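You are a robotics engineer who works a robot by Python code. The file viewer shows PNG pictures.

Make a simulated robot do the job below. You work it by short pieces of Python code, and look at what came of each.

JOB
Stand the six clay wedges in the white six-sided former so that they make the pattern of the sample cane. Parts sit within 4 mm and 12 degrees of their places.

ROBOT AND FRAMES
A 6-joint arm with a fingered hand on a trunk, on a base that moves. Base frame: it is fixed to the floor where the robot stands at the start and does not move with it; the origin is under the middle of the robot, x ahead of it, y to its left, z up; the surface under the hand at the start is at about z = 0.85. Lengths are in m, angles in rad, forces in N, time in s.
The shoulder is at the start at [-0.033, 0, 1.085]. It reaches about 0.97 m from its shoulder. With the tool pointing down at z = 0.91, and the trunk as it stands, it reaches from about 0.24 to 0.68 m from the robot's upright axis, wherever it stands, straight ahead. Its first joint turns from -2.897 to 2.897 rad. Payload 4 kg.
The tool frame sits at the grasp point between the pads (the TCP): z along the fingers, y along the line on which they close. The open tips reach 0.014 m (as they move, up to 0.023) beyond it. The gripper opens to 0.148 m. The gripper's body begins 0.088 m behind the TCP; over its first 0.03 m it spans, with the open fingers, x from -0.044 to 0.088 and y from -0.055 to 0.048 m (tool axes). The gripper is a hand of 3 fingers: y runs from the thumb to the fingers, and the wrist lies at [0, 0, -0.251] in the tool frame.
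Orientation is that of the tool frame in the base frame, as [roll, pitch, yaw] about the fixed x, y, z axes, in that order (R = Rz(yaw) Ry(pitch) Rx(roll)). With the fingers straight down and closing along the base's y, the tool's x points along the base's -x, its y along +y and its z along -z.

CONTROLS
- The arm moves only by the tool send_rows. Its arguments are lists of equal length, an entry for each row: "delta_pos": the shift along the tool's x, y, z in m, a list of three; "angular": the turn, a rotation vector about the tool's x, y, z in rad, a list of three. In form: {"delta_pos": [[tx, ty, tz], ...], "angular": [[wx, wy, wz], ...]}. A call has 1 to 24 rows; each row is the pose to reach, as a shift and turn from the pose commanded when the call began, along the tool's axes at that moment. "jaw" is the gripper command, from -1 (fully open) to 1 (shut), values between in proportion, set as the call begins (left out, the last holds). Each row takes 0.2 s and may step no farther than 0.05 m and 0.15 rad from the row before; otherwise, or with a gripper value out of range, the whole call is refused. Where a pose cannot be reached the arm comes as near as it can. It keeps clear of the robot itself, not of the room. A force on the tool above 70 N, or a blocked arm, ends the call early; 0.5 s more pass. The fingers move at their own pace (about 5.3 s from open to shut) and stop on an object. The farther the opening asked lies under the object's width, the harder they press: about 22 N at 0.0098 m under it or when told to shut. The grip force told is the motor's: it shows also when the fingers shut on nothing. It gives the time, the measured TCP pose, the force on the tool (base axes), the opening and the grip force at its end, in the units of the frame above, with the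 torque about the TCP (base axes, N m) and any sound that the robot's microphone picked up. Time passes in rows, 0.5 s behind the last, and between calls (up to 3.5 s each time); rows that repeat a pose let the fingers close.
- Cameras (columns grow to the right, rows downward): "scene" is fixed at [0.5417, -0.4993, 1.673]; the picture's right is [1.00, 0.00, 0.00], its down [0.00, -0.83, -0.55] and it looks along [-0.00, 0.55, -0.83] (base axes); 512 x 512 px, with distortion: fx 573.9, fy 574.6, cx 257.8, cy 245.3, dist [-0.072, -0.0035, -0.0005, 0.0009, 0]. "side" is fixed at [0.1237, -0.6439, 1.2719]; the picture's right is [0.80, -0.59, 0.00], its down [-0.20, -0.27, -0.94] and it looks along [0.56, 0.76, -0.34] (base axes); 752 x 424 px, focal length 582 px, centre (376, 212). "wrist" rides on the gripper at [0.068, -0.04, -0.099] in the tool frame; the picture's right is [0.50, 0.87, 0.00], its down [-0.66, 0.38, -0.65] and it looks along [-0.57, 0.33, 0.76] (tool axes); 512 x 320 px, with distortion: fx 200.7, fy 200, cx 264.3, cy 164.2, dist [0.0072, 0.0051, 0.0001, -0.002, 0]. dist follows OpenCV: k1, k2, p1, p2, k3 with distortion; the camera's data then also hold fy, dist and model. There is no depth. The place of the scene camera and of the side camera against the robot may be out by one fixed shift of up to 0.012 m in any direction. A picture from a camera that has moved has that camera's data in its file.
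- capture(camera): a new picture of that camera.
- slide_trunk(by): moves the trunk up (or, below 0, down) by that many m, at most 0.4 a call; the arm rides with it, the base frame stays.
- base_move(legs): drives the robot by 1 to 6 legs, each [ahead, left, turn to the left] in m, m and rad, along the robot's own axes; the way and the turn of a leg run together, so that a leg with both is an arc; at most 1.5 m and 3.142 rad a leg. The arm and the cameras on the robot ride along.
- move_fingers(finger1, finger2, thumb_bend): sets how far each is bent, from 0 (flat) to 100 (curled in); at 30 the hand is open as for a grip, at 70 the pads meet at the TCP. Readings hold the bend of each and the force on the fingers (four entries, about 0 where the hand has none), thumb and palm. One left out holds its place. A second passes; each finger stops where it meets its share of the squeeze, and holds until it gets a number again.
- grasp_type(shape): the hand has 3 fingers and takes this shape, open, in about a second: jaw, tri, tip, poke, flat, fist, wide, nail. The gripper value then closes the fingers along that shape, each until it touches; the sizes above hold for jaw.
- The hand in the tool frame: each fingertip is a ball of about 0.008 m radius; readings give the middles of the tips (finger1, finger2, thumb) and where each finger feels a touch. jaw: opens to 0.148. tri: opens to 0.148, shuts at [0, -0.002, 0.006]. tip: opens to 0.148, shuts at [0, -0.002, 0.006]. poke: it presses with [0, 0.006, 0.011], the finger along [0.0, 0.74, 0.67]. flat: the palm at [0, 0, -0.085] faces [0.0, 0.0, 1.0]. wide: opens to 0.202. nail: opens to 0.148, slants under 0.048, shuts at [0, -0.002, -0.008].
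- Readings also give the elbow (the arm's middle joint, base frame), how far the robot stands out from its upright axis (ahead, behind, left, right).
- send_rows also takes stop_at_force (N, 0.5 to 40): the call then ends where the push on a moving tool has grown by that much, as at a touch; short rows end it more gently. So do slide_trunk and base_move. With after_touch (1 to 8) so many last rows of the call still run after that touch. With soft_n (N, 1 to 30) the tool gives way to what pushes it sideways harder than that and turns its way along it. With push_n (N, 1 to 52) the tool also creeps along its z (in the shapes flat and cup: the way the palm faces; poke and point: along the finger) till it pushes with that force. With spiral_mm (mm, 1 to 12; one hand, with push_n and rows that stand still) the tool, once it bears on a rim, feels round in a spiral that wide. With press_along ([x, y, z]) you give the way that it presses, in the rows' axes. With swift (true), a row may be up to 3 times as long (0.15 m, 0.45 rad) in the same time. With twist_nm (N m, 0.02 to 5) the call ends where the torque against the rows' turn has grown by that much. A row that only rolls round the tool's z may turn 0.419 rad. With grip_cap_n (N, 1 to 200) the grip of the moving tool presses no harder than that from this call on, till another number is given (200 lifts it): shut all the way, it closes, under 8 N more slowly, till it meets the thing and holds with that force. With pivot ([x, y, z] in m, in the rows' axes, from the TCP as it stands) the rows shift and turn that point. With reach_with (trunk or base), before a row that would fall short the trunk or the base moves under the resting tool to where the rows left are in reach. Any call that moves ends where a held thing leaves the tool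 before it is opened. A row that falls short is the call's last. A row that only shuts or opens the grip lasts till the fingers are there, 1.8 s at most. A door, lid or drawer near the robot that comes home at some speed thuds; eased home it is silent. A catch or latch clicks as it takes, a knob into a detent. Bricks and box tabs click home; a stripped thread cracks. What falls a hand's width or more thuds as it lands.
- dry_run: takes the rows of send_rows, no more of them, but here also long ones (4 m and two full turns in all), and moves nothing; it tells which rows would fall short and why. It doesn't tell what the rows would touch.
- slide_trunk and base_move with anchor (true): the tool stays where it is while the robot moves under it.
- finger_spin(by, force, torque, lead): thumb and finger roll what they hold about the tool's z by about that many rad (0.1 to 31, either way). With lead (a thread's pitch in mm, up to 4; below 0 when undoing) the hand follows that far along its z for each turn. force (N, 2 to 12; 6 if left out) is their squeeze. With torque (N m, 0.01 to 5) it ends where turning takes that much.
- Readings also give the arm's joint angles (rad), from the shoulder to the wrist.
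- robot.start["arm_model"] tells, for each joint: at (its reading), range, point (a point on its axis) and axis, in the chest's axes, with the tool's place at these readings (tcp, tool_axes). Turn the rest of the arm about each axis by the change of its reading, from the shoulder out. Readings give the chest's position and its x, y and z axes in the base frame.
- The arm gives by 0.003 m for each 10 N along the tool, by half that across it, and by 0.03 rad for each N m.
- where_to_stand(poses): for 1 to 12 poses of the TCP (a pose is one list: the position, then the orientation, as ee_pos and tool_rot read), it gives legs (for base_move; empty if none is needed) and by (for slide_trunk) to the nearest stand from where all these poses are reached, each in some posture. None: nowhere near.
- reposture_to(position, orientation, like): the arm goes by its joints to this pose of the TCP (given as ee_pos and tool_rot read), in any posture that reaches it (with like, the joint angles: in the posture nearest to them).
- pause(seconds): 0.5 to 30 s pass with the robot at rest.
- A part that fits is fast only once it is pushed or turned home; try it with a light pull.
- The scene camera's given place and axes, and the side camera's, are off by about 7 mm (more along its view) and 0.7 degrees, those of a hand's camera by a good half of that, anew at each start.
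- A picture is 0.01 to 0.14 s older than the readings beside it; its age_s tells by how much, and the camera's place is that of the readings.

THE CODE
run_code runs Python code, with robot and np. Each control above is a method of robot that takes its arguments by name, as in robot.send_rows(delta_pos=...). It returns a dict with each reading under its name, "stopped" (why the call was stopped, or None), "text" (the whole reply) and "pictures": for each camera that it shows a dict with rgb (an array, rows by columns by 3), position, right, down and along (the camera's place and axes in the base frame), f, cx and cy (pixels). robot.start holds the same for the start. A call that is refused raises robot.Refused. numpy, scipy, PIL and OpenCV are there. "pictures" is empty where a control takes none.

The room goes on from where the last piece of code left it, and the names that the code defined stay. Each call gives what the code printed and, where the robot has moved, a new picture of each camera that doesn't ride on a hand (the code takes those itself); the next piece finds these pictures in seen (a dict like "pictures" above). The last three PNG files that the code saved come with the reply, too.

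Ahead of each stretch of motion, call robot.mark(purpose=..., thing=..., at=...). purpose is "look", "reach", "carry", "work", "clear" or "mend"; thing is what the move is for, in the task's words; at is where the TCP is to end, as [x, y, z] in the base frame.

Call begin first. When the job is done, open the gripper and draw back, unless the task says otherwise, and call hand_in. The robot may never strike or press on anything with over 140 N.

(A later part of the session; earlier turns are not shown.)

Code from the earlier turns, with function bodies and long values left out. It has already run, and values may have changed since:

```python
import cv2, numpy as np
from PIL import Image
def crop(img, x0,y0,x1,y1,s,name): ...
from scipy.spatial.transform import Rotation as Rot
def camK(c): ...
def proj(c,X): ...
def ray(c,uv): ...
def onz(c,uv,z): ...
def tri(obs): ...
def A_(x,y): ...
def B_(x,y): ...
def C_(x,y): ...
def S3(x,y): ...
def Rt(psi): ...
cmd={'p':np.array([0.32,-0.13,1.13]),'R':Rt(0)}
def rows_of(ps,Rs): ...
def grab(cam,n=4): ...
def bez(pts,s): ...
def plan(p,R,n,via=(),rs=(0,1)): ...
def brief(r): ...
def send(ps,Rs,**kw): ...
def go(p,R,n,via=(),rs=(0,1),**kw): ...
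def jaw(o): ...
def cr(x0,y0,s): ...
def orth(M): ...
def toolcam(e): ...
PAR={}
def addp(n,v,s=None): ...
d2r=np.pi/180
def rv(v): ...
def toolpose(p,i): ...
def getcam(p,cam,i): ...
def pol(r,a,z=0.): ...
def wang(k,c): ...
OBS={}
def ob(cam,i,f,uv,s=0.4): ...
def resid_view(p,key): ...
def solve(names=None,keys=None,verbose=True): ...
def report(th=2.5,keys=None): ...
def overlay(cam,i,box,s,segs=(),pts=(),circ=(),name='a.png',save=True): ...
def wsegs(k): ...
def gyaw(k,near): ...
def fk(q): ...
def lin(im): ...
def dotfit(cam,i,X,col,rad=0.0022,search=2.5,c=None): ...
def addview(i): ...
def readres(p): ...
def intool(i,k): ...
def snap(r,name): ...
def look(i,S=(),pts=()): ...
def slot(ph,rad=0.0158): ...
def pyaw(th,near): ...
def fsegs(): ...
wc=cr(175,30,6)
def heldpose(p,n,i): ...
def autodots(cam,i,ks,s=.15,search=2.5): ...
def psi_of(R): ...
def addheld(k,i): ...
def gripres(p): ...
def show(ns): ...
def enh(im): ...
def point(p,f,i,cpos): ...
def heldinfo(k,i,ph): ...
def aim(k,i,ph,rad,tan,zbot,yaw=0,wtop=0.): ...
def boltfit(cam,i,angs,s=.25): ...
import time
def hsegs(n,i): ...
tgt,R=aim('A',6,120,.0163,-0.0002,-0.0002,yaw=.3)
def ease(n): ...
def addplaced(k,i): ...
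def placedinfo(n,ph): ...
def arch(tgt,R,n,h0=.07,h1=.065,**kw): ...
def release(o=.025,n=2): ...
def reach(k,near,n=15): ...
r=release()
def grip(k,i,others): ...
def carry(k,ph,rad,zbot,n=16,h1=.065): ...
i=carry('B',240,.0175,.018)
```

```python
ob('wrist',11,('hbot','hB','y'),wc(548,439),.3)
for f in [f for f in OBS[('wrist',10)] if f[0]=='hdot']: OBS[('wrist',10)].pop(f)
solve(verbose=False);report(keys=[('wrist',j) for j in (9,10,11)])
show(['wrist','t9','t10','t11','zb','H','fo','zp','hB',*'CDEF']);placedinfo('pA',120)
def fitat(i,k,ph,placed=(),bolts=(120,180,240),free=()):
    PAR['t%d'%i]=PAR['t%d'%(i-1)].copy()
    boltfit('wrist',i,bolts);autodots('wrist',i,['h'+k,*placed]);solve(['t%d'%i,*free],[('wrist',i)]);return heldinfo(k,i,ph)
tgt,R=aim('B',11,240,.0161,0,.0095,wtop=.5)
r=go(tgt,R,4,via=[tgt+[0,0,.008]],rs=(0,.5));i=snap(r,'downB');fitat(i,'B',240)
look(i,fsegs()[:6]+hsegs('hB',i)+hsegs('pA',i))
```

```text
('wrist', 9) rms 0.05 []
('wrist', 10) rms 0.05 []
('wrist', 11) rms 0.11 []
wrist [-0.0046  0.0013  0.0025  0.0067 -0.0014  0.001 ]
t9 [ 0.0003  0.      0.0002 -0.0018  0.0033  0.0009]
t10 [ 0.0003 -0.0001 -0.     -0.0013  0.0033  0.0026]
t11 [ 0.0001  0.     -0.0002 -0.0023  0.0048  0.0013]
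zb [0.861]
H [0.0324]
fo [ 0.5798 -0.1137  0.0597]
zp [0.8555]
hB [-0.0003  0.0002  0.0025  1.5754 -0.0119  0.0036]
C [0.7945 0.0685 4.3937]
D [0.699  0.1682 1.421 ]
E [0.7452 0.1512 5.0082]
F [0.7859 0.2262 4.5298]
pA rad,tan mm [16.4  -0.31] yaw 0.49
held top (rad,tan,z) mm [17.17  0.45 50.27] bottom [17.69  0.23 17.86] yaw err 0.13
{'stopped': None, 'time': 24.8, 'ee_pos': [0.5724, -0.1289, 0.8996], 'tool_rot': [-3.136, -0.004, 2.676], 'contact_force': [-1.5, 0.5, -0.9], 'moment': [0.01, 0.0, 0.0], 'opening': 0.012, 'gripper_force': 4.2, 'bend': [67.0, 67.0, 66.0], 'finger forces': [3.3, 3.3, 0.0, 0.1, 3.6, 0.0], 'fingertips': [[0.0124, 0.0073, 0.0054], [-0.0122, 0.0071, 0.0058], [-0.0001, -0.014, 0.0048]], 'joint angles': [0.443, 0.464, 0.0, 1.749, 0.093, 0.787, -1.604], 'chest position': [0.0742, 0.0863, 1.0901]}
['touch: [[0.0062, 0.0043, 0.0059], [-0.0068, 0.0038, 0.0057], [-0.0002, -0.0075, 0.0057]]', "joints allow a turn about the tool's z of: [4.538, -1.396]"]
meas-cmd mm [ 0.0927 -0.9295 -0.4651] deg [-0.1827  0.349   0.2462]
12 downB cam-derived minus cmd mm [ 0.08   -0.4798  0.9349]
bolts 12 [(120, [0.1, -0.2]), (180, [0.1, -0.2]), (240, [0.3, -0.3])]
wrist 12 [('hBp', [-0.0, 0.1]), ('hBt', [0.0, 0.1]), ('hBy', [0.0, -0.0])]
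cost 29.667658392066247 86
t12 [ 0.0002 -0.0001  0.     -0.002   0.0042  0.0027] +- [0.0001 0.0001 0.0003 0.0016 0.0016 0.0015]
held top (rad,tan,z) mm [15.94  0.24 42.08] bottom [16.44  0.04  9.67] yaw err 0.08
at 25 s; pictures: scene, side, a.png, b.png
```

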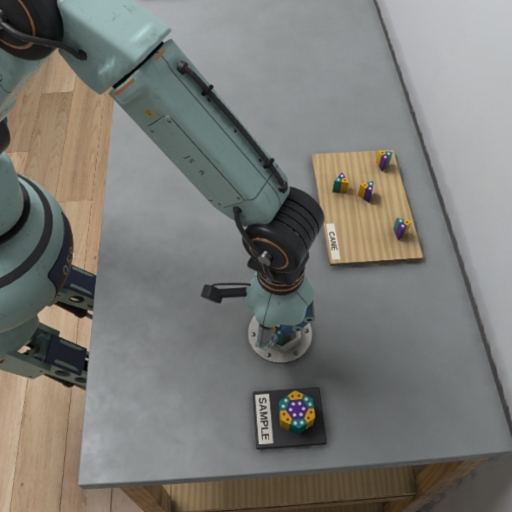

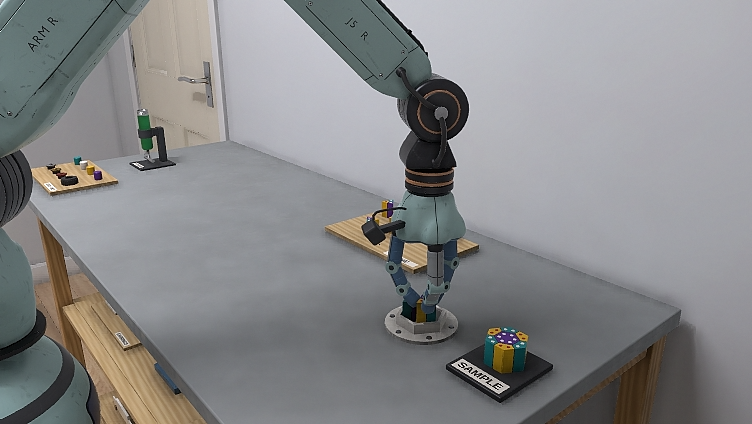

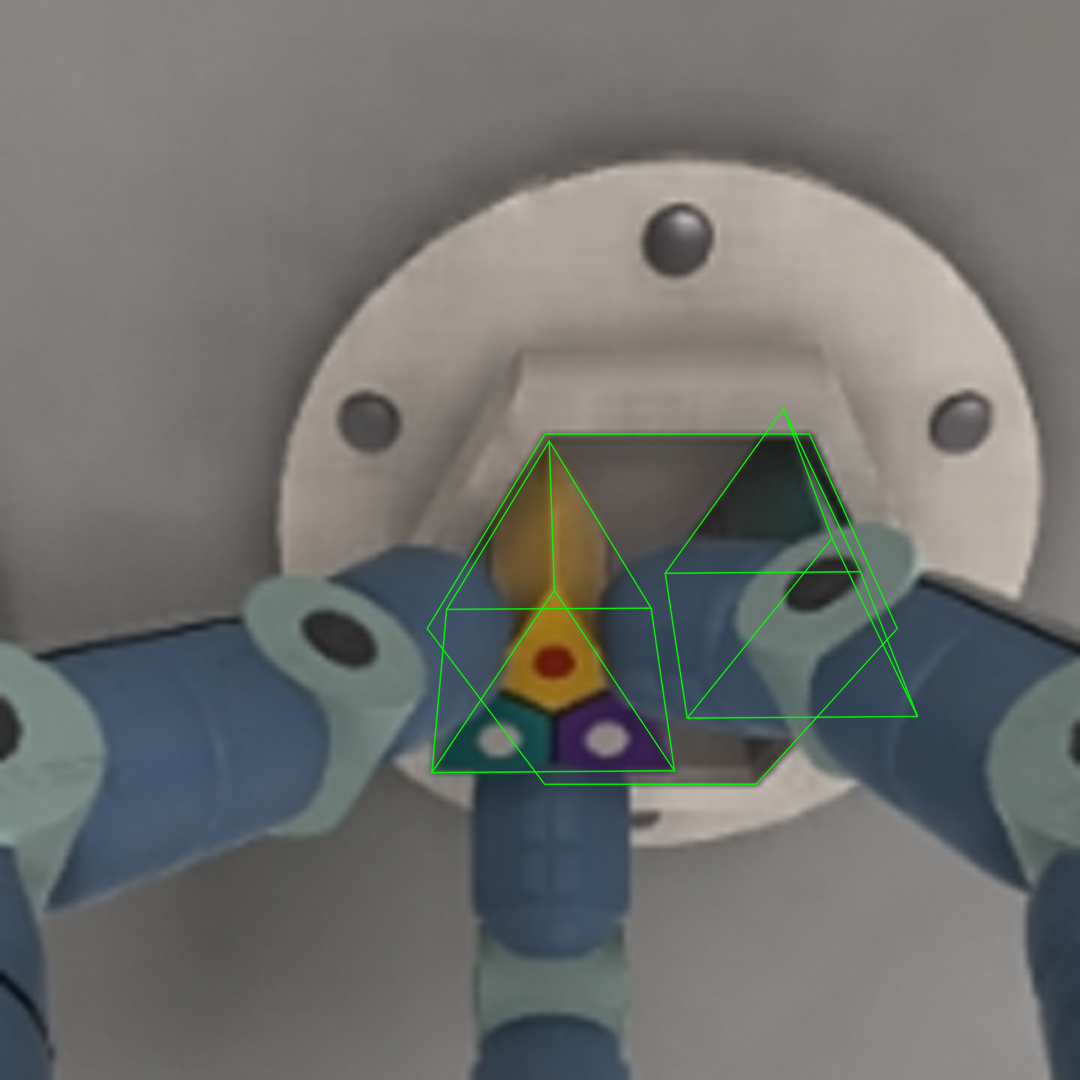

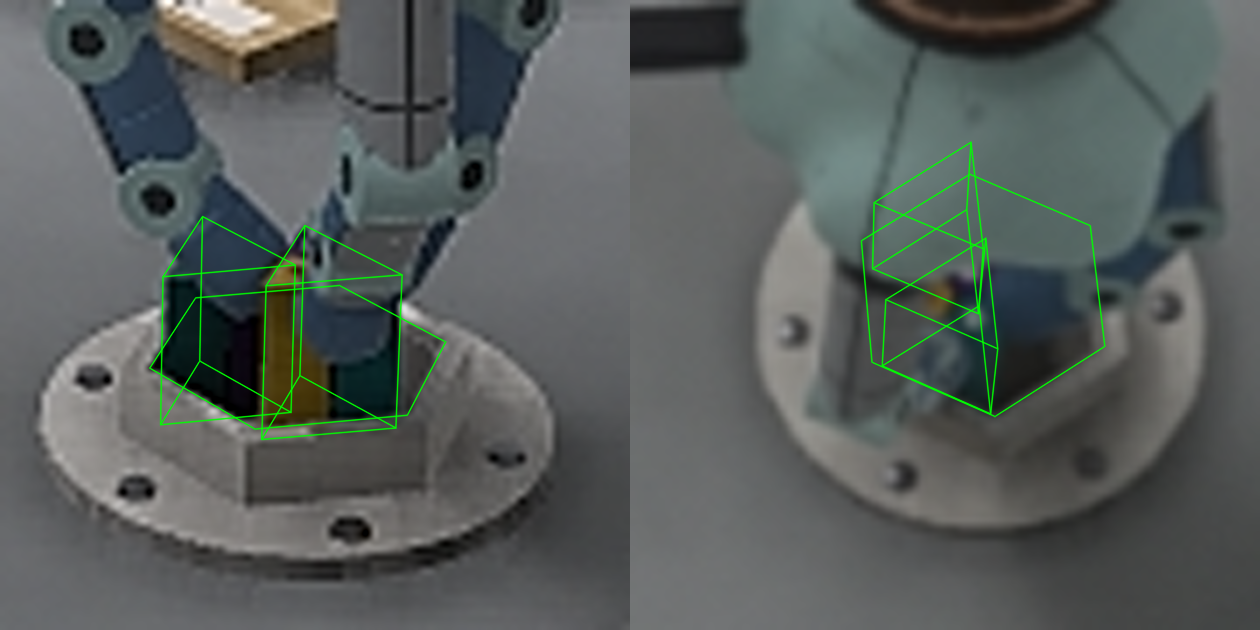

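```python
def letgo(k,i,ph,o=.019,bolts=(120,180,240),placed=()):
    addplaced(k,i)
    r=release(o);j=snap(r,'rel'+k);PAR['t%d'%j]=PAR['t%d'%i].copy()
    boltfit('wrist',j,bolts);autodots('wrist',j,['p'+k,*placed],search=4)
    solve(['t%d'%j,'p'+k],[('wrist',j)]);placedinfo('p'+k,ph);return j
i=letgo('B',12,240)
look(i,fsegs()[:6]+hsegs('pB',i)+hsegs('pA',i))
```

```text
{'stopped': None, 'time': 25.7, 'ee_pos': [0.5723, -0.129, 0.8998], 'tool_rot': [-3.136, -0.002, 2.676], 'contact_force': [0.5, -1.0, -0.5], 'moment': [-0.02, -0.01, 0.02], 'opening': 0.0183, 'gripper_force': 0.0, 'bend': [65.0, 65.0, 65.0], 'finger forces': [0.0, 0.0, 0.0, 0.0, 0.0, 0.1], 'fingertips': [[0.0142, 0.0091, 0.0066], [-0.0149, 0.0087, 0.0063], [-0.0001, -0.017, 0.006]], 'joint angles': [0.445, 0.464, 0.0, 1.749, 0.093, 0.787, -1.604], 'chest position': [0.0742, 0.0863, 1.0901]}
['mean force: [-0.22, 0.03, 0.25]', "joints allow a turn about the tool's z of: [4.538, -1.396]"]
meas-cmd mm [-0.0073 -1.0295 -0.2651] deg [-0.2344  0.2468  0.2459]
13 relB cam-derived minus cmd mm [ 0.08   -0.5798  1.2349]
bolts 13 [(120, [-0.0, -0.1]), (180, [0.0, 0.0]), (240, [0.3, -0.0])]
wrist 13 [('pBp', [-0.0, -0.6]), ('pBt', [0.2, -0.6]), ('pBy', [0.2, -0.6])]
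cost 31.633684970793354 95
t13 [ 0.0001 -0.0002  0.0002 -0.0025  0.003   0.0026] +- [0.0001 0.0001 0.0003 0.0016 0.0016 0.0015]
pB [ 0.572  -0.1285  1.1021] +- [0.0002 0.0001 0.0096]
pB rad,tan mm [16.67 -0.37] yaw -0.27
at 26 s; pictures: scene, side, a.png, b.png
```

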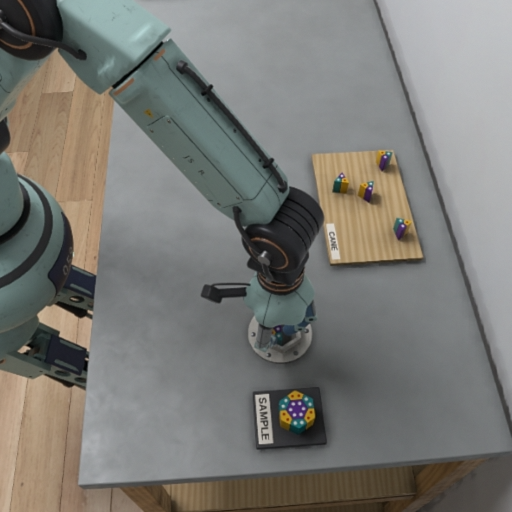

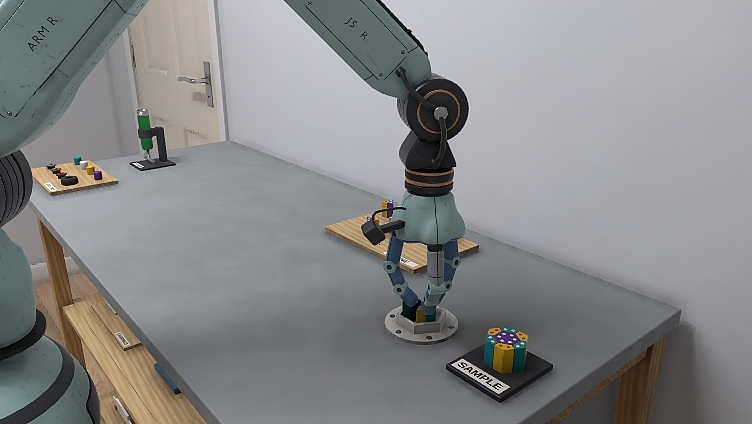

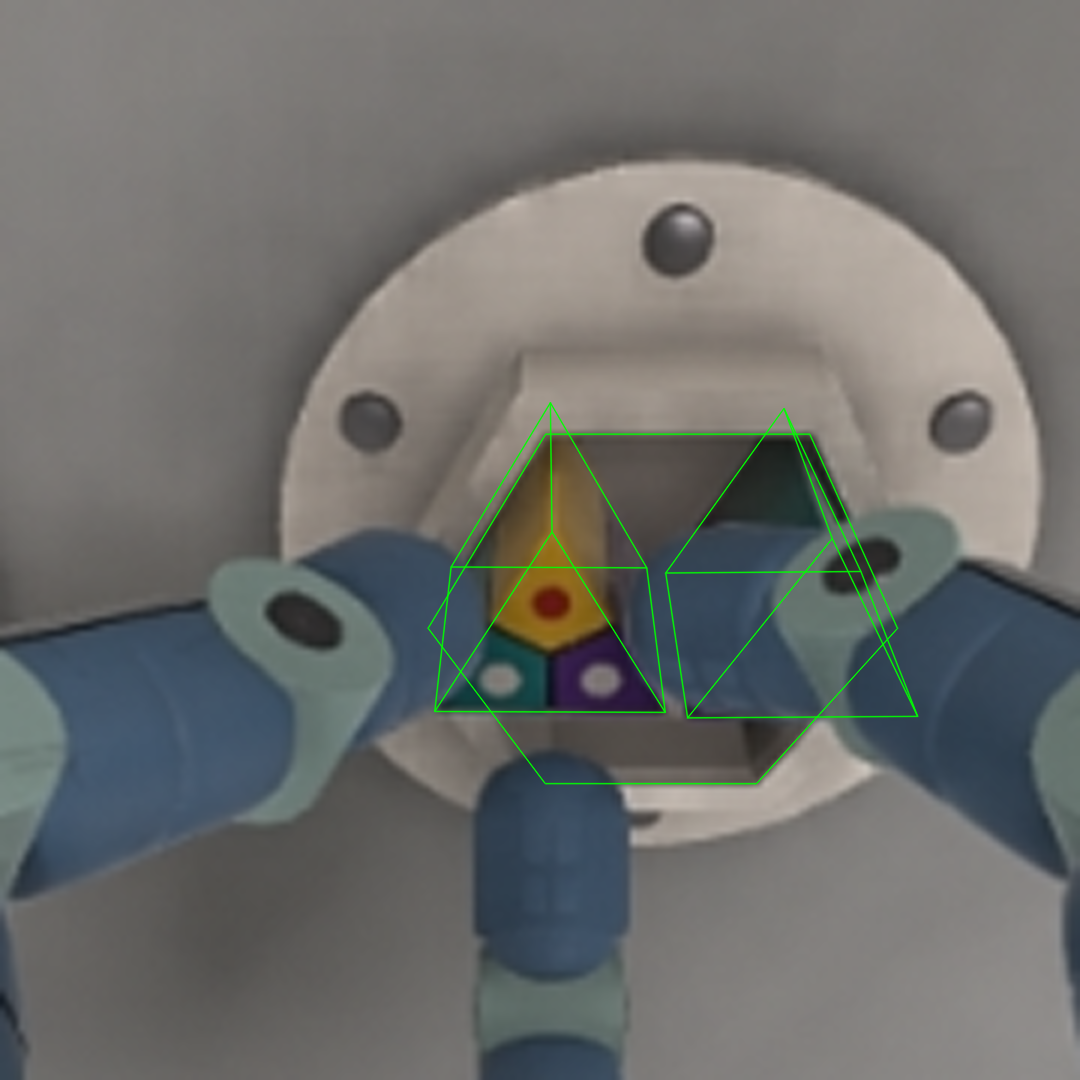

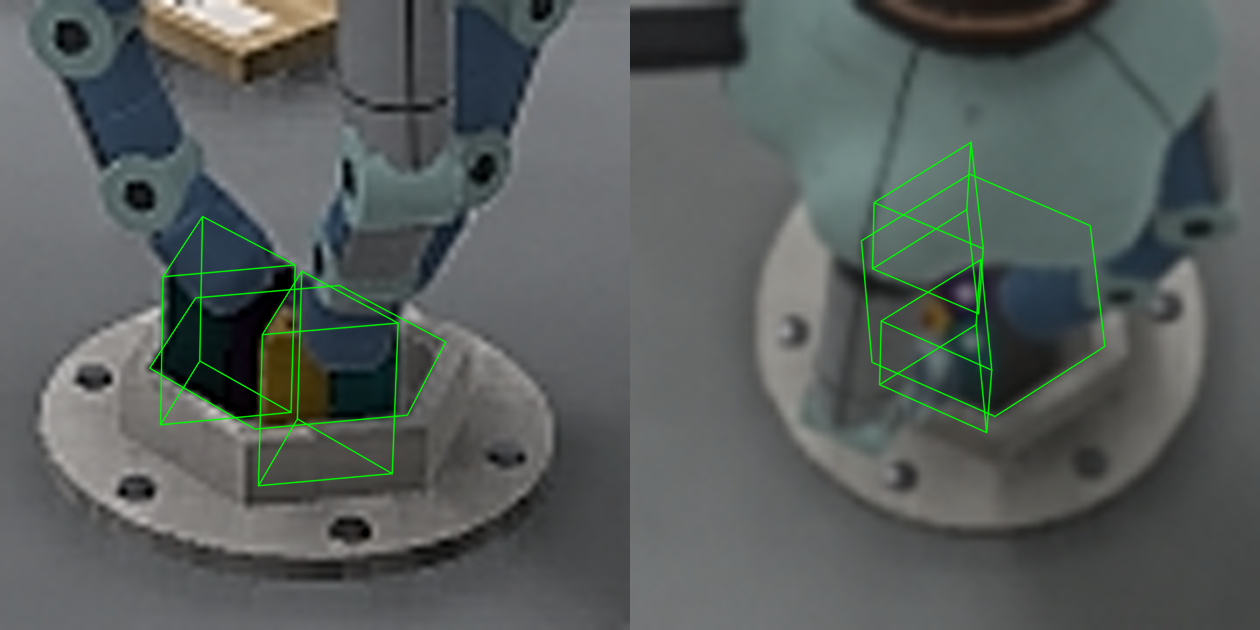

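```python
def reach(k,near,n=15,others='',o=.0225):
    tgt=np.array([*PAR[k][:2],PAR['zb'][0]+PAR['H'][0]+.0028]);psi=gyaw(k,near);print(tgt,psi)
    robot.mark(purpose='reach',thing='clay wedge',at=tgt.tolist())
    r=arch(tgt,Rt(psi),n,h0=.055,jaw=jaw(o));i=snap(r,'at'+k)
    autodots('wrist',i,k+others,search=3);solve(['t%d'%i,k],[('wrist',i),('scene',0)]+[key for key in OBS if key[0]=='wrist' and key[1]!=i and any(f[:2]==('dot',k) for f in OBS[key])]);intool(i,k)
    return i
i=reach('C',42,16,'DEF')
look(i,sum([wsegs(k) for k in 'CDEF'],[]))
def formerview(i,ns):
    S=fsegs()[:6]+sum([hsegs(n,i)[:3] for n in ns],[])
    Image.fromarray(np.hstack([overlay('side',i,(390,283,454,347),10,S,save=False),overlay('scene',i,(249,297,313,361),10,S,save=False)])).save('c.png')
formerview(i,['pA','pB']);autodots('scene',i,['pA','pB'],search=1)
```

```text
[0.7945 0.0685 0.8963] 41.73779506806716
Traceback (most recent call last):
  File "code25", line 8, in <module>
    i=reach('C',42,16,'DEF')
  File "code25", line 5, in reach
    r=arch(tgt,Rt(psi),n,h0=.055,jaw=jaw(o));i=snap(r,'at'+k)
  File "code21", line 14, in arch
    return send(ps,Rs,**kw)
  File "code7", line 26, in send
    r=robot.send_rows(**rows_of(ps,Rs),**kw)
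Refused: row 8 steps farther than a row can; nothing moved
at 26 s; pictures: scene, side
```

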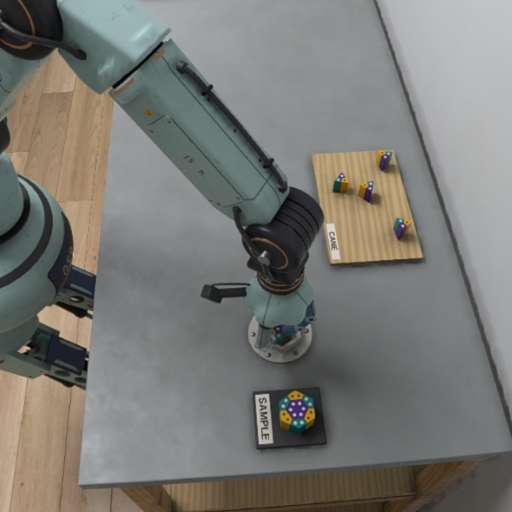

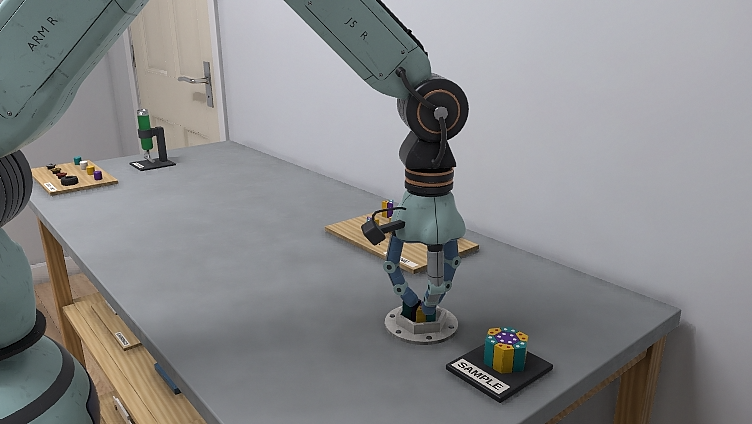

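```python
def arch(tgt,R,n,h0=.07,h1=.065,via1=None,**kw):
    p=cmd['p'];up=np.array([0,0,1.])
    v1=[tgt+up*h1,tgt+up*h1*.7] if via1 is None else via1
    while True:
        ps,Rs=plan(tgt,R,n,via=[p+up*h0*.7,p+up*h0,*v1],rs=(.08,.88))
        dp=np.linalg.norm(np.diff(ps,axis=0),axis=1).max();dr=max(Rot.from_matrix(a.T@b).magnitude() for a,b in zip(Rs[:-1],Rs[1:]))
        if dp<.048 and dr<.147: break
        n+=1
    d=robot.dry_run(**rows_of(ps,Rs))['text'];assert d.startswith('every'),d
    return send(ps,Rs,**kw)
i=reach('C',42,16,'DEF')
look(i,sum([wsegs(k) for k in 'CDEF'],[]))
def formerview(i,ns):
    S=fsegs()[:6]+sum([hsegs(n,i)[:3] for n in ns],[])
    Image.fromarray(np.hstack([overlay('side',i,(390,283,454,347),10,S,save=False),overlay('scene',i,(249,297,313,361),10,S,save=False)])).save('c.png')
formerview(i,['pA','pB']);autodots('scene',i,['pA','pB'],search=1)
```

```text
[0.7945 0.0685 0.8963] 41.73779506806716
{'stopped': None, 'time': 29.8, 'ee_pos': [0.7955, 0.068, 0.8971], 'tool_rot': [3.139, -0.001, -2.414], 'contact_force': [-0.5, 0.1, -0.2], 'moment': [0.0, 0.01, -0.02], 'opening': 0.0216, 'gripper_force': 0.0, 'bend': [64.0, 64.0, 64.0], 'finger forces': [0.0, 0.0, 0.0, 0.0, 0.0, 0.0], 'fingertips': [[0.0173, 0.0102, 0.006], [-0.0164, 0.01, 0.0061], [-0.0004, -0.0188, 0.0066]], 'joint angles': [0.031, 0.946, 0.0, 0.777, 0.007, 1.258, -2.327], 'chest position': [0.0742, 0.0863, 1.0901]}
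["joints allow a turn about the tool's z of: [5.236, -0.524]"]
meas-cmd mm [ 0.9889 -0.5199  0.8423] deg [ 0.0728  0.1416 -0.0499]
14 atC cam-derived minus cmd mm [-0.7253 -0.57   -0.1577]
wrist 14 [('Cp', [1.6, 1.6]), ('Ct', [1.6, 1.4]), ('Cy', [1.7, 1.4]), ('Ep', [1.2, 0.5]), ('Et', [1.2, 0.6]), ('Fp', [1.1, 0.4]), ('Ft', [1.2, 0.3]), ('Fy', [0.9, 0.4])]
cost 90.87563293073379 439
t14 [ 0.0007 -0.0011 -0.0003  0.0014  0.002  -0.002 ] +- [0.0001 0.0002 0.0002 0.001  0.0015 0.0007]
C [0.7945 0.0685 4.3944] +- [0.    0.    0.005]
top centre in tool mm [-0.2629  1.3164  2.5259] world [-0.6828  1.1621 -2.523 ]
scene 14 [('pAp', [0.3, 0.2]), ('pAt', [0.5, 0.3]), ('pAy', [0.4, 0.0]), ('pBp', [0.4, 0.2]), ('pBt', [0.4, 0.2]), ('pBy', [0.5, 0.1])]
at 30 s; pictures: scene, side, a.png, b.png, c.png
```

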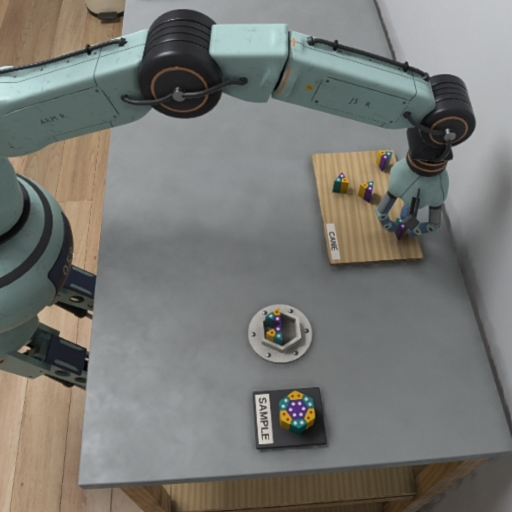

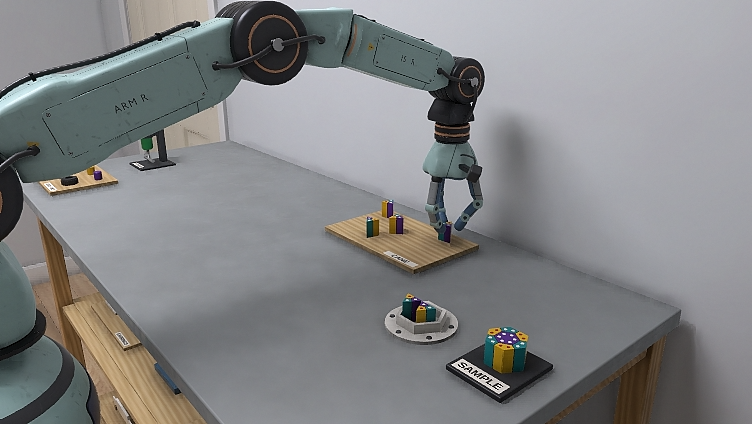

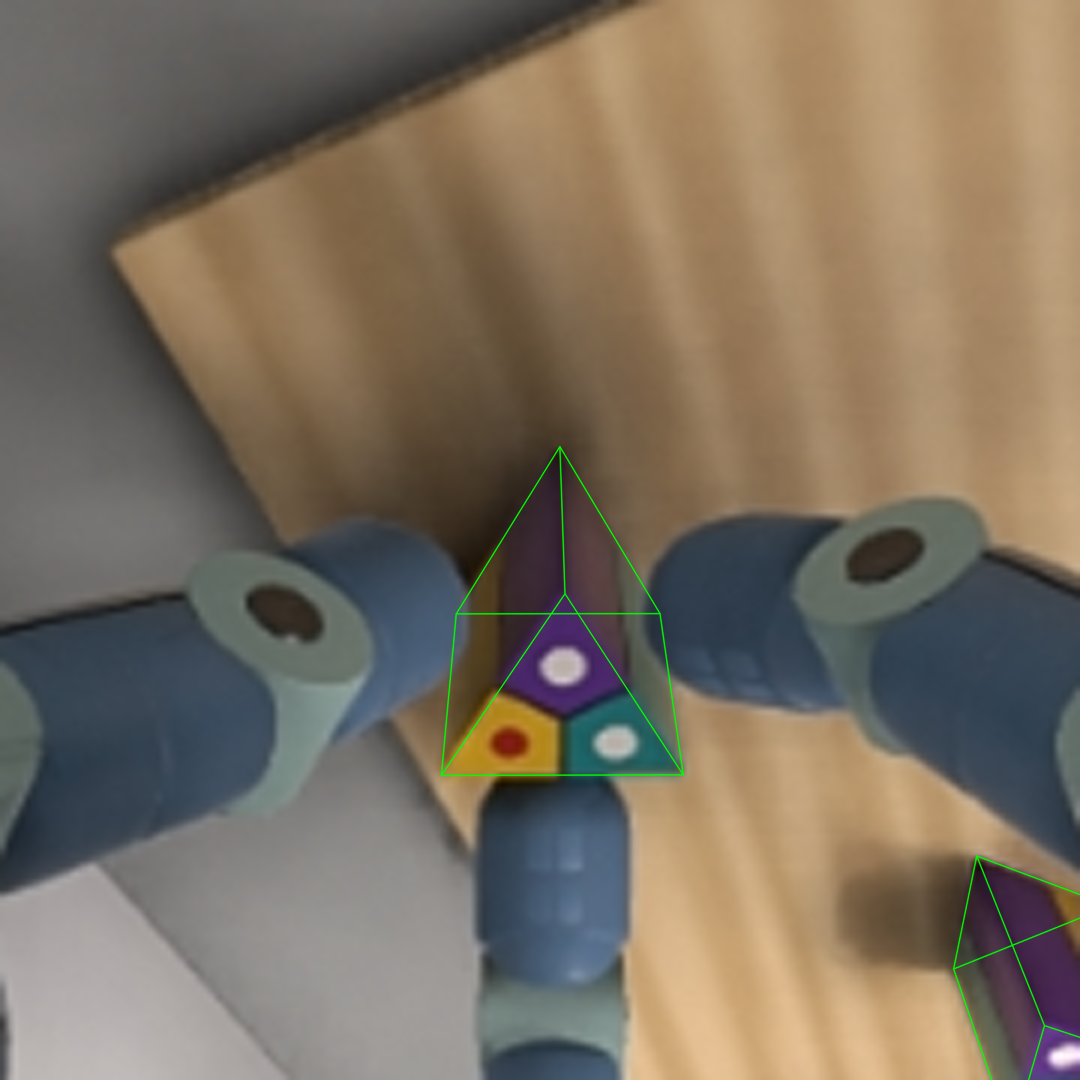

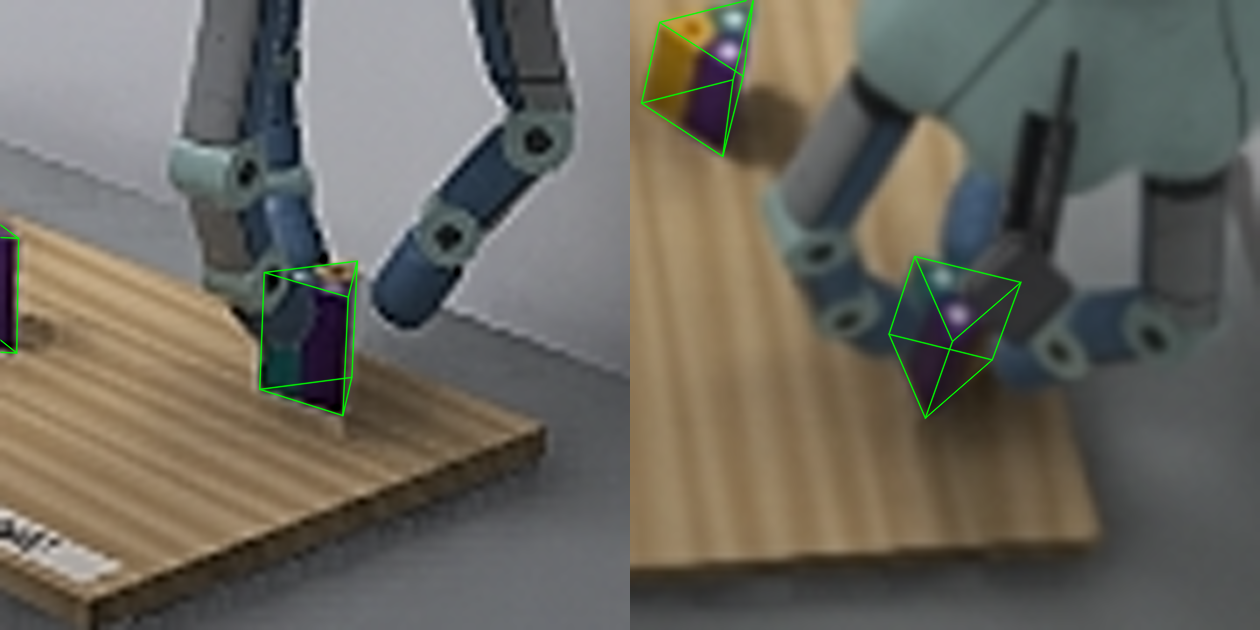

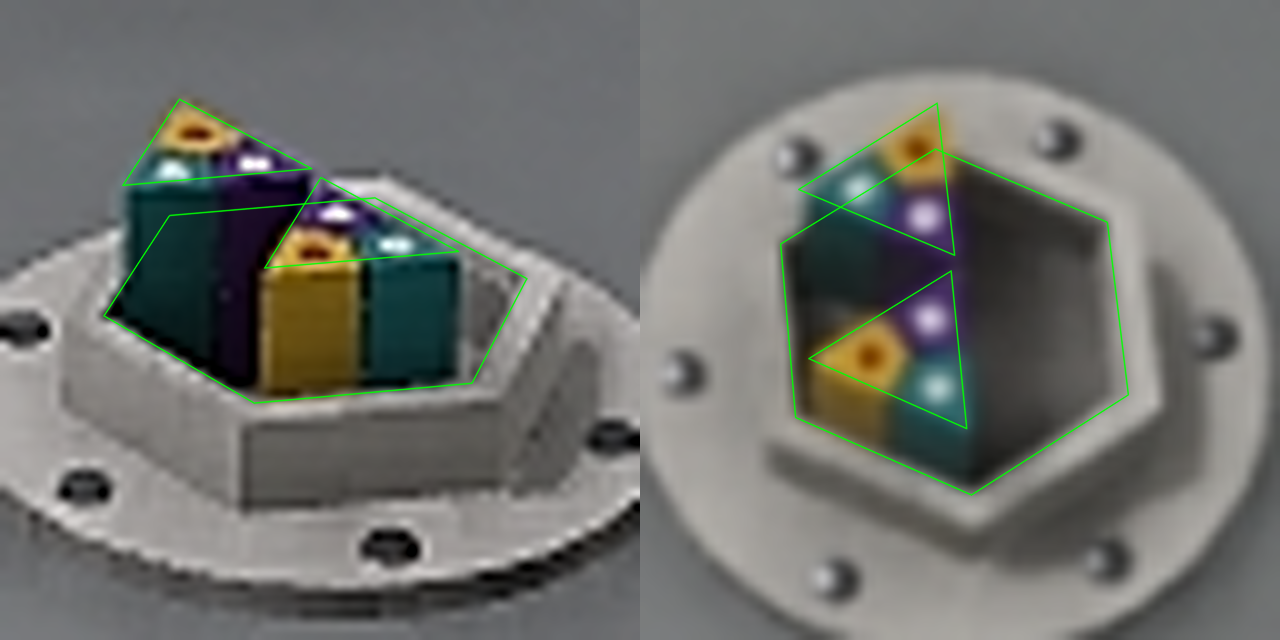

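```python
for f in list(OBS[('scene',0)]):
    if f[0]=='bolt': OBS[('scene',0)][f]=(OBS[('scene',0)][f][0],1.0)
def hoverfit(k,i,ig,ph,bolts,placed):
    for f in [f for f in OBS[('wrist',ig)] if f[0]=='hdot']:
        if len(OBS[('wrist',ig)])>1: OBS[('wrist',ig)].pop(f)
    boltfit('wrist',i,bolts);autodots('wrist',i,['h'+k,*placed],search=3)
    solve(['t%d'%i,'h'+k],[('wrist',i)]);heldinfo(k,i,ph)
    look(i,fsegs()[:6]+hsegs('h'+k,i)+sum([hsegs(n,i)[:3] for n in placed],[]));overlay('wrist',i,(222,80,312,170),12,name='c.png')
wz=cr(222,80,12)
ig=grip('C',14,'EF')
i=carry('C',0,.0178,.018)
hoverfit('C',i,ig,0,[120,180,240],['pA','pB'])
```

```text
top centre in tool mm [-0.2629  1.3164  2.5259] world [-0.6828  1.1621 -2.523 ]
dyaw 0.15410655811382412
{'stopped': None, 'time': 30.9, 'ee_pos': [0.7948, 0.0692, 0.896], 'tool_rot': [-3.142, 0.0, -2.409], 'contact_force': [-1.4, 0.4, 0.6], 'moment': [0.0, -0.02, -0.02], 'opening': 0.0118, 'gripper_force': 3.8, 'bend': [67.0, 67.0, 67.0], 'finger forces': [4.1, 4.2, 0.0, 0.1, 3.6, 0.0], 'fingertips': [[0.012, 0.0068, 0.0058], [-0.0121, 0.0061, 0.0048], [0.0001, -0.0138, 0.0055]], 'joint angles': [0.03, 0.941, 0.0, 0.785, 0.005, 1.253, -2.33], 'chest position': [0.0742, 0.0863, 1.0901]}
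['mean force: [0.0, -0.01, 0.06]', 'touch: [[0.0071, 0.0035, 0.0056], [-0.0065, 0.0031, 0.006], [-0.0004, -0.008, 0.006]]', "joints allow a turn about the tool's z of: [5.236, -0.524]"]
meas-cmd mm [ 0.7669 -0.1334 -0.2577] deg [0.0174 0.0156 0.1134]
15 gripC cam-derived minus cmd mm [-0.4098 -0.0309  0.7423]
wrist 15 [('hCp', [0.0, 0.0]), ('hCt', [0.1, 0.2]), ('hCy', [-0.1, 0.1]), ('Ep', [-1.3, 0.9]), ('Et', [0.6, 0.4]), ('Fp', [0.4, 0.0]), ('Ft', [0.1, 0.2]), ('Fy', [0.3, 0.1])]
cost 45.00250279460974 115
t15 [ 0.0004 -0.0004 -0.0003  0.0013 -0.0005  0.0014] +- [0.0002 0.0003 0.0002 0.0012 0.0016 0.0012]
hC [ 0.0001 -0.0001  0.0025  3.6627  0.0027 -0.0015] +- [0.0002 0.0001 0.0003 0.0093 0.0106 0.0104]
[ 0.5976 -0.1127  0.9085] -26.43942575288932
{'stopped': None, 'time': 34.9, 'ee_pos': [0.5987, -0.1127, 0.9093], 'tool_rot': [-3.14, 0.002, 2.685], 'contact_force': [0.5, -0.3, -0.2], 'moment': [0.02, 0.02, 0.05], 'opening': 0.0119, 'gripper_force': 4.4, 'bend': [67.0, 67.0, 66.0], 'finger forces': [4.1, 4.1, 0.0, 0.0, 3.5, 0.0], 'fingertips': [[0.012, 0.0068, 0.0058], [-0.0121, 0.0061, 0.0048], [0.0001, -0.0138, 0.0055]], 'joint angles': [0.4, 0.482, 0.0, 1.681, 0.082, 0.829, -1.559], 'chest position': [0.0741, 0.0863, 1.0901]}
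['touch: [[0.0072, 0.004, 0.006], [-0.0064, 0.0028, 0.006], [0.0001, -0.0081, 0.0058]]', "joints allow a turn about the tool's z of: [4.538, -1.396]"]
meas-cmd mm [ 1.1398 -0.0377  0.8262] deg [-0.1326 -0.0623  0.2785]
16 overC cam-derived minus cmd mm [-0.0148  1.0788  0.6262]
bolts 16 [(120, [0.4, 0.1]), (180, [0.5, 0.1]), (240, [0.3, -0.5])]
wrist 16 [('hCp', [-0.0, -0.0]), ('hCt', [0.1, 0.1]), ('hCy', [-0.1, 0.0]), ('pAp', [0.1, 0.3]), ('pAt', [0.1, 0.5]), ('pAy', [-0.0, 0.5]), ('pBp', [0.5, 0.1]), ('pBt', [0.6, 0.0]), ('pBy', [0.6, 0.2])]
cost 45.058085888382 129
t16 [-0.0003 -0.0001  0.0003 -0.0015 -0.0022  0.004 ] +- [0.0001 0.0001 0.0002 0.0014 0.0015 0.0013]
hC [ 0.0001 -0.0001  0.0025  3.6633  0.0024 -0.0019] +- [0.0001 0.0001 0.0002 0.0094 0.0106 0.0104]
held top (rad,tan,z) mm [17.41 -0.06 50.7 ] bottom [17.57 -0.08 18.29] yaw err 0.26
at 35 s; pictures: scene, side, a.png, b.png, c.png
```

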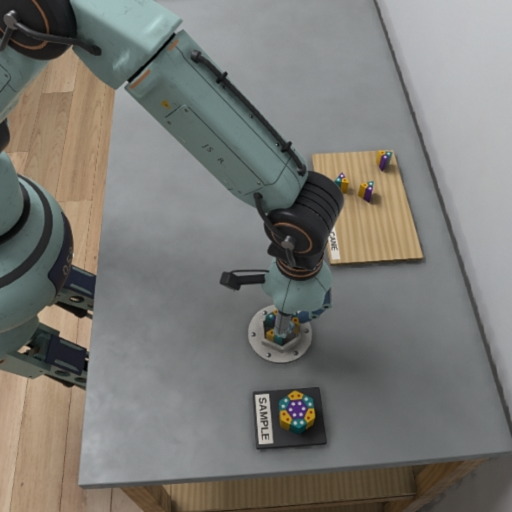

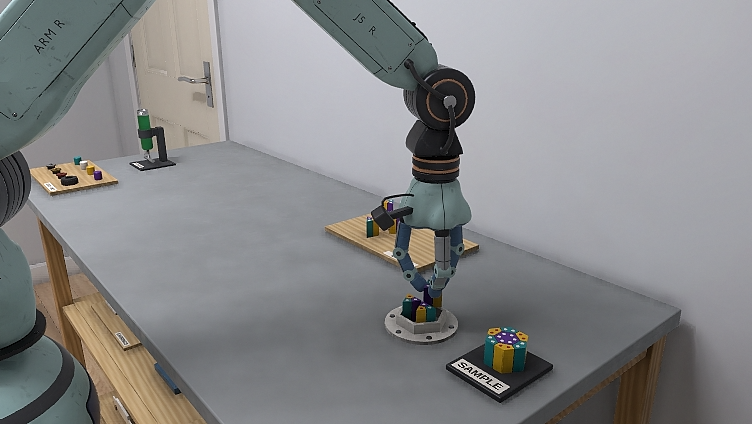

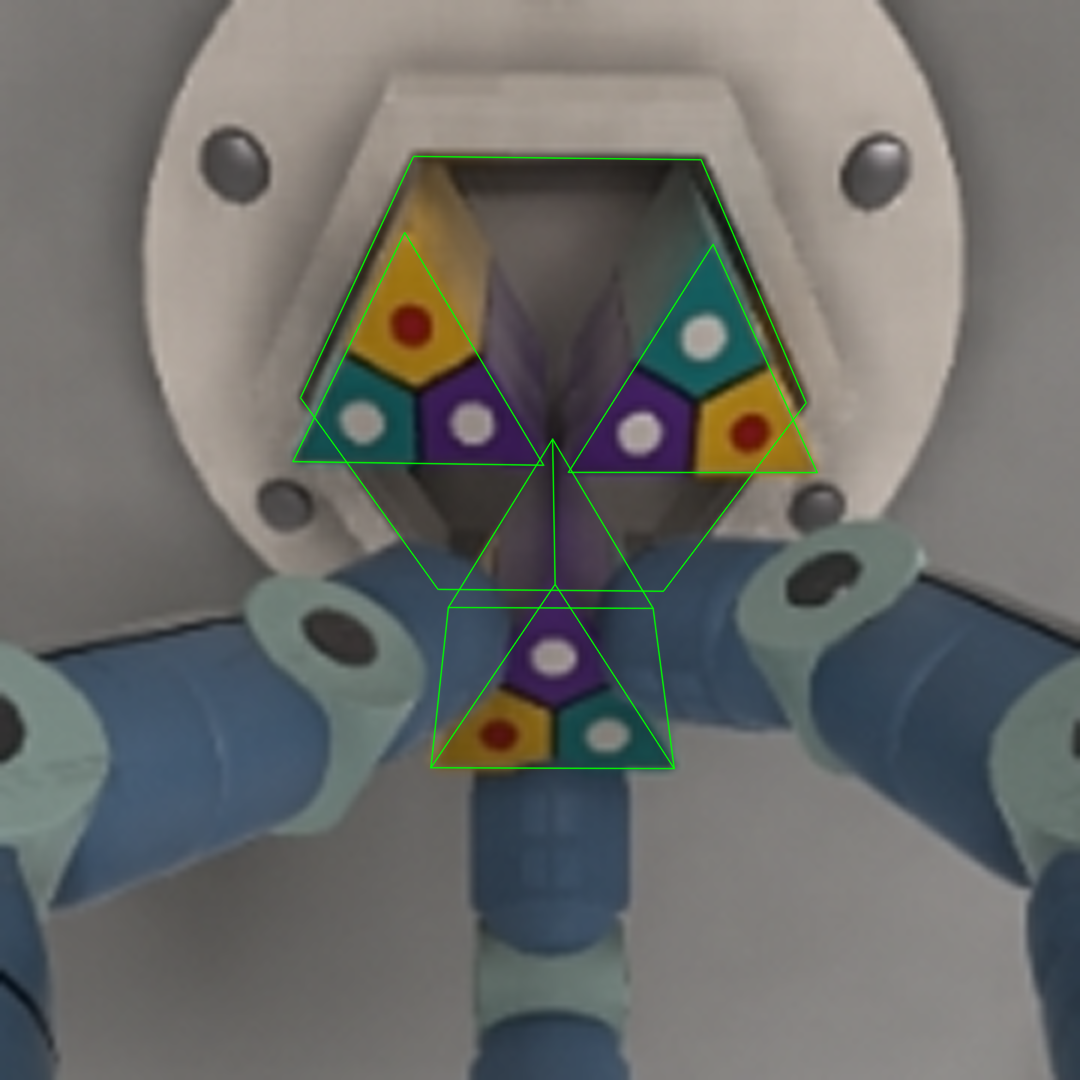

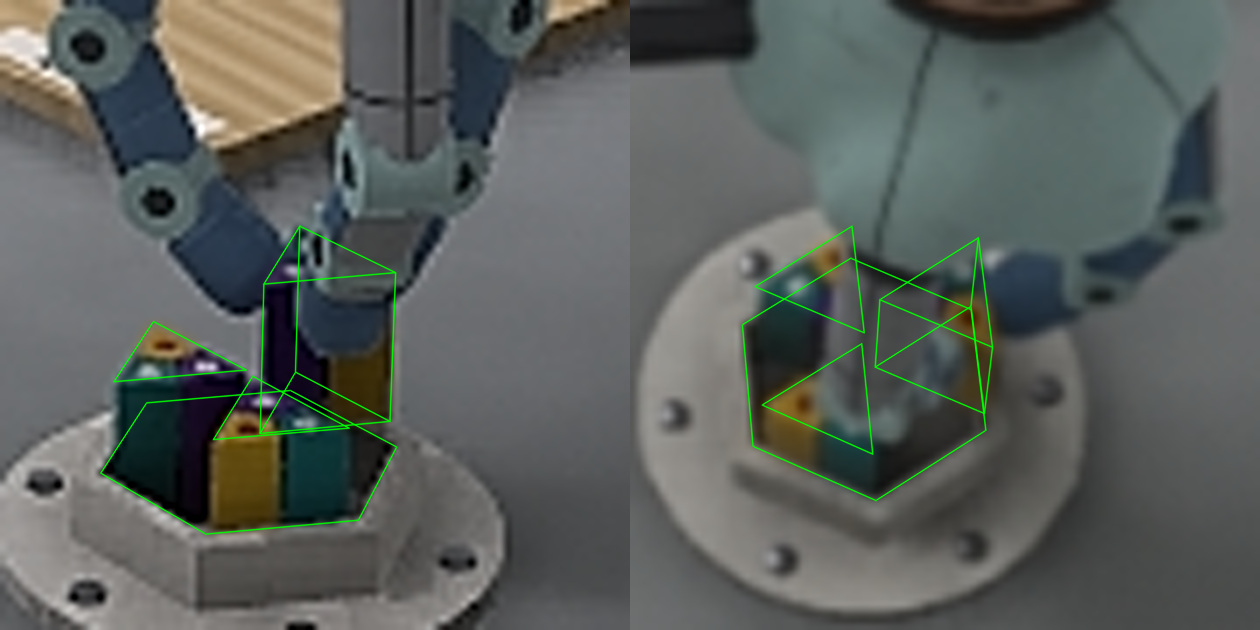

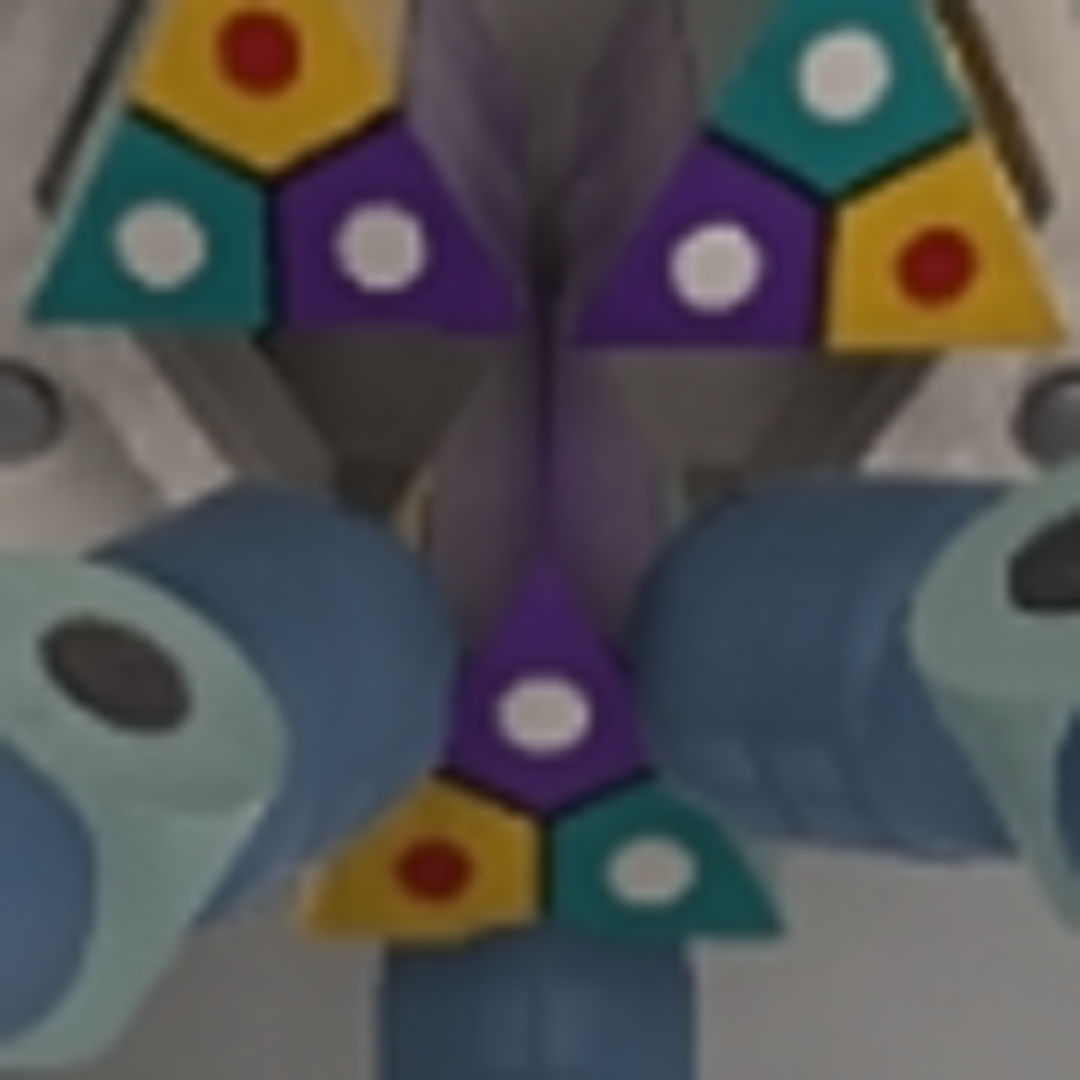

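```python
OBS[('wrist',15)].pop(('dot','E','p'))
ob('wrist',16,('bolt',300),wc(285,505),.3);ob('wrist',16,('bolt',60),wc(817,510),.4)
t0=time.time();solve(verbose=False);print(time.time()-t0);report(keys=[k for k in OBS if k[1]>=11])
show(['wrist','t16','zb','H','Rw','fo','zp','hC',*'DEF']);placedinfo('pA',120);placedinfo('pB',240)
tgt,R=aim('C',16,0,.0162,-.0002,.0095,wtop=.5)
r=go(tgt,R,4,via=[tgt+[0,0,.008]],rs=(0,.5));i=snap(r,'downC');t,b,y=fitat(i,'C',0,['pA','pB'])
if abs(b[0]-.0163)<.0005 and abs(b[1]+.0002)<.0005 and abs(y)<1.5:
    i=letgo('C',i,0,placed=['pA','pB']);look(i,fsegs()[:6]+sum([hsegs(n,i)[:3] for n in('pA','pB','pC')],[]))
else: look(i,fsegs()[:6]+hsegs('hC',i))
```

```text
11.561959505081177
('wrist', 11) rms 0.14 []
('wrist', 12) rms 0.05 []
('wrist', 13) rms 0.06 []
('wrist', 14) rms 0.07 []
('scene', 14) rms 0.08 []
('wrist', 15) rms 0.08 []
('wrist', 16) rms 0.09 []
wrist [-0.0045  0.0012  0.0024  0.0069 -0.0023  0.0013]
t16 [ 0.0001 -0.0001  0.0002 -0.0017 -0.0007  0.0035]
zb [0.8614]
H [0.0321]
Rw [0.0151]
fo [ 0.5798 -0.1138  0.0606]
zp [0.8553]
hC [ 0.0001 -0.0001  0.0026  3.6637  0.0025 -0.002 ]
D [0.6987 0.1685 1.4225]
E [0.745  0.1514 5.0095]
F [0.7857 0.2265 4.5266]
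pA rad,tan mm [16.17 -0.71] yaw 0.41
pB rad,tan mm [16.44 -0.06] yaw -0.23
held top (rad,tan,z) mm [17.69 -0.09 50.78] bottom [17.8  -0.11 18.67] yaw err 0.2
{'stopped': None, 'time': 36.0, 'ee_pos': [0.5977, -0.1144, 0.8994], 'tool_rot': [-3.14, 0.002, 2.685], 'contact_force': [0.1, -0.3, -0.6], 'moment': [0.0, 0.01, -0.01], 'opening': 0.0132, 'gripper_force': 3.8, 'bend': [67.0, 67.0, 66.0], 'finger forces': [3.7, 3.6, 0.0, 0.0, 4.1, 0.0], 'fingertips': [[0.0131, 0.0072, 0.0054], [-0.0123, 0.0074, 0.0055], [-0.0005, -0.0148, 0.0042]], 'joint angles': [0.4, 0.496, 0.0, 1.688, 0.084, 0.808, -1.562], 'chest position': [0.0742, 0.0863, 1.0901]}
['touch: [[0.0076, 0.0037, 0.0061], [-0.007, 0.0031, 0.0062], [0.0005, -0.0078, 0.0044]]', "joints allow a turn about the tool's z of: [4.538, -1.396]"]
meas-cmd mm [ 1.6787 -1.542   0.1008] deg [-0.1327 -0.0621  0.4834]
17 downC cam-derived minus cmd mm [ 0.9426 -0.5085 -0.1992]
bolts 17 [(120, [2.0, -0.8]), (180, [1.8, -1.2]), (240, [1.1, -1.2])]
wrist 17 [('hCp', [0.4, 0.6]), ('hCt', [0.6, 0.4]), ('hCy', [0.4, 0.7]), ('pAp', [1.7, -0.6]), ('pAt', [1.9, -0.7]), ('pAy', [1.7, -0.2]), ('pBp', [1.5, -0.7]), ('pBt', [1.4, -0.8]), ('pBy', [1.6, -0.9])]
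cost 60.97606946499188 129
t17 [ 0.0007 -0.0009 -0.0002 -0.0021 -0.0015  0.0069] +- [0.0001 0.     0.0002 0.0014 0.0015 0.0013]
held top (rad,tan,z) mm [16.75 -1.01 41.2 ] bottom [16.89 -1.05  9.1 ] yaw err 0.19
at 36 s; pictures: scene, side, a.png, b.png
```

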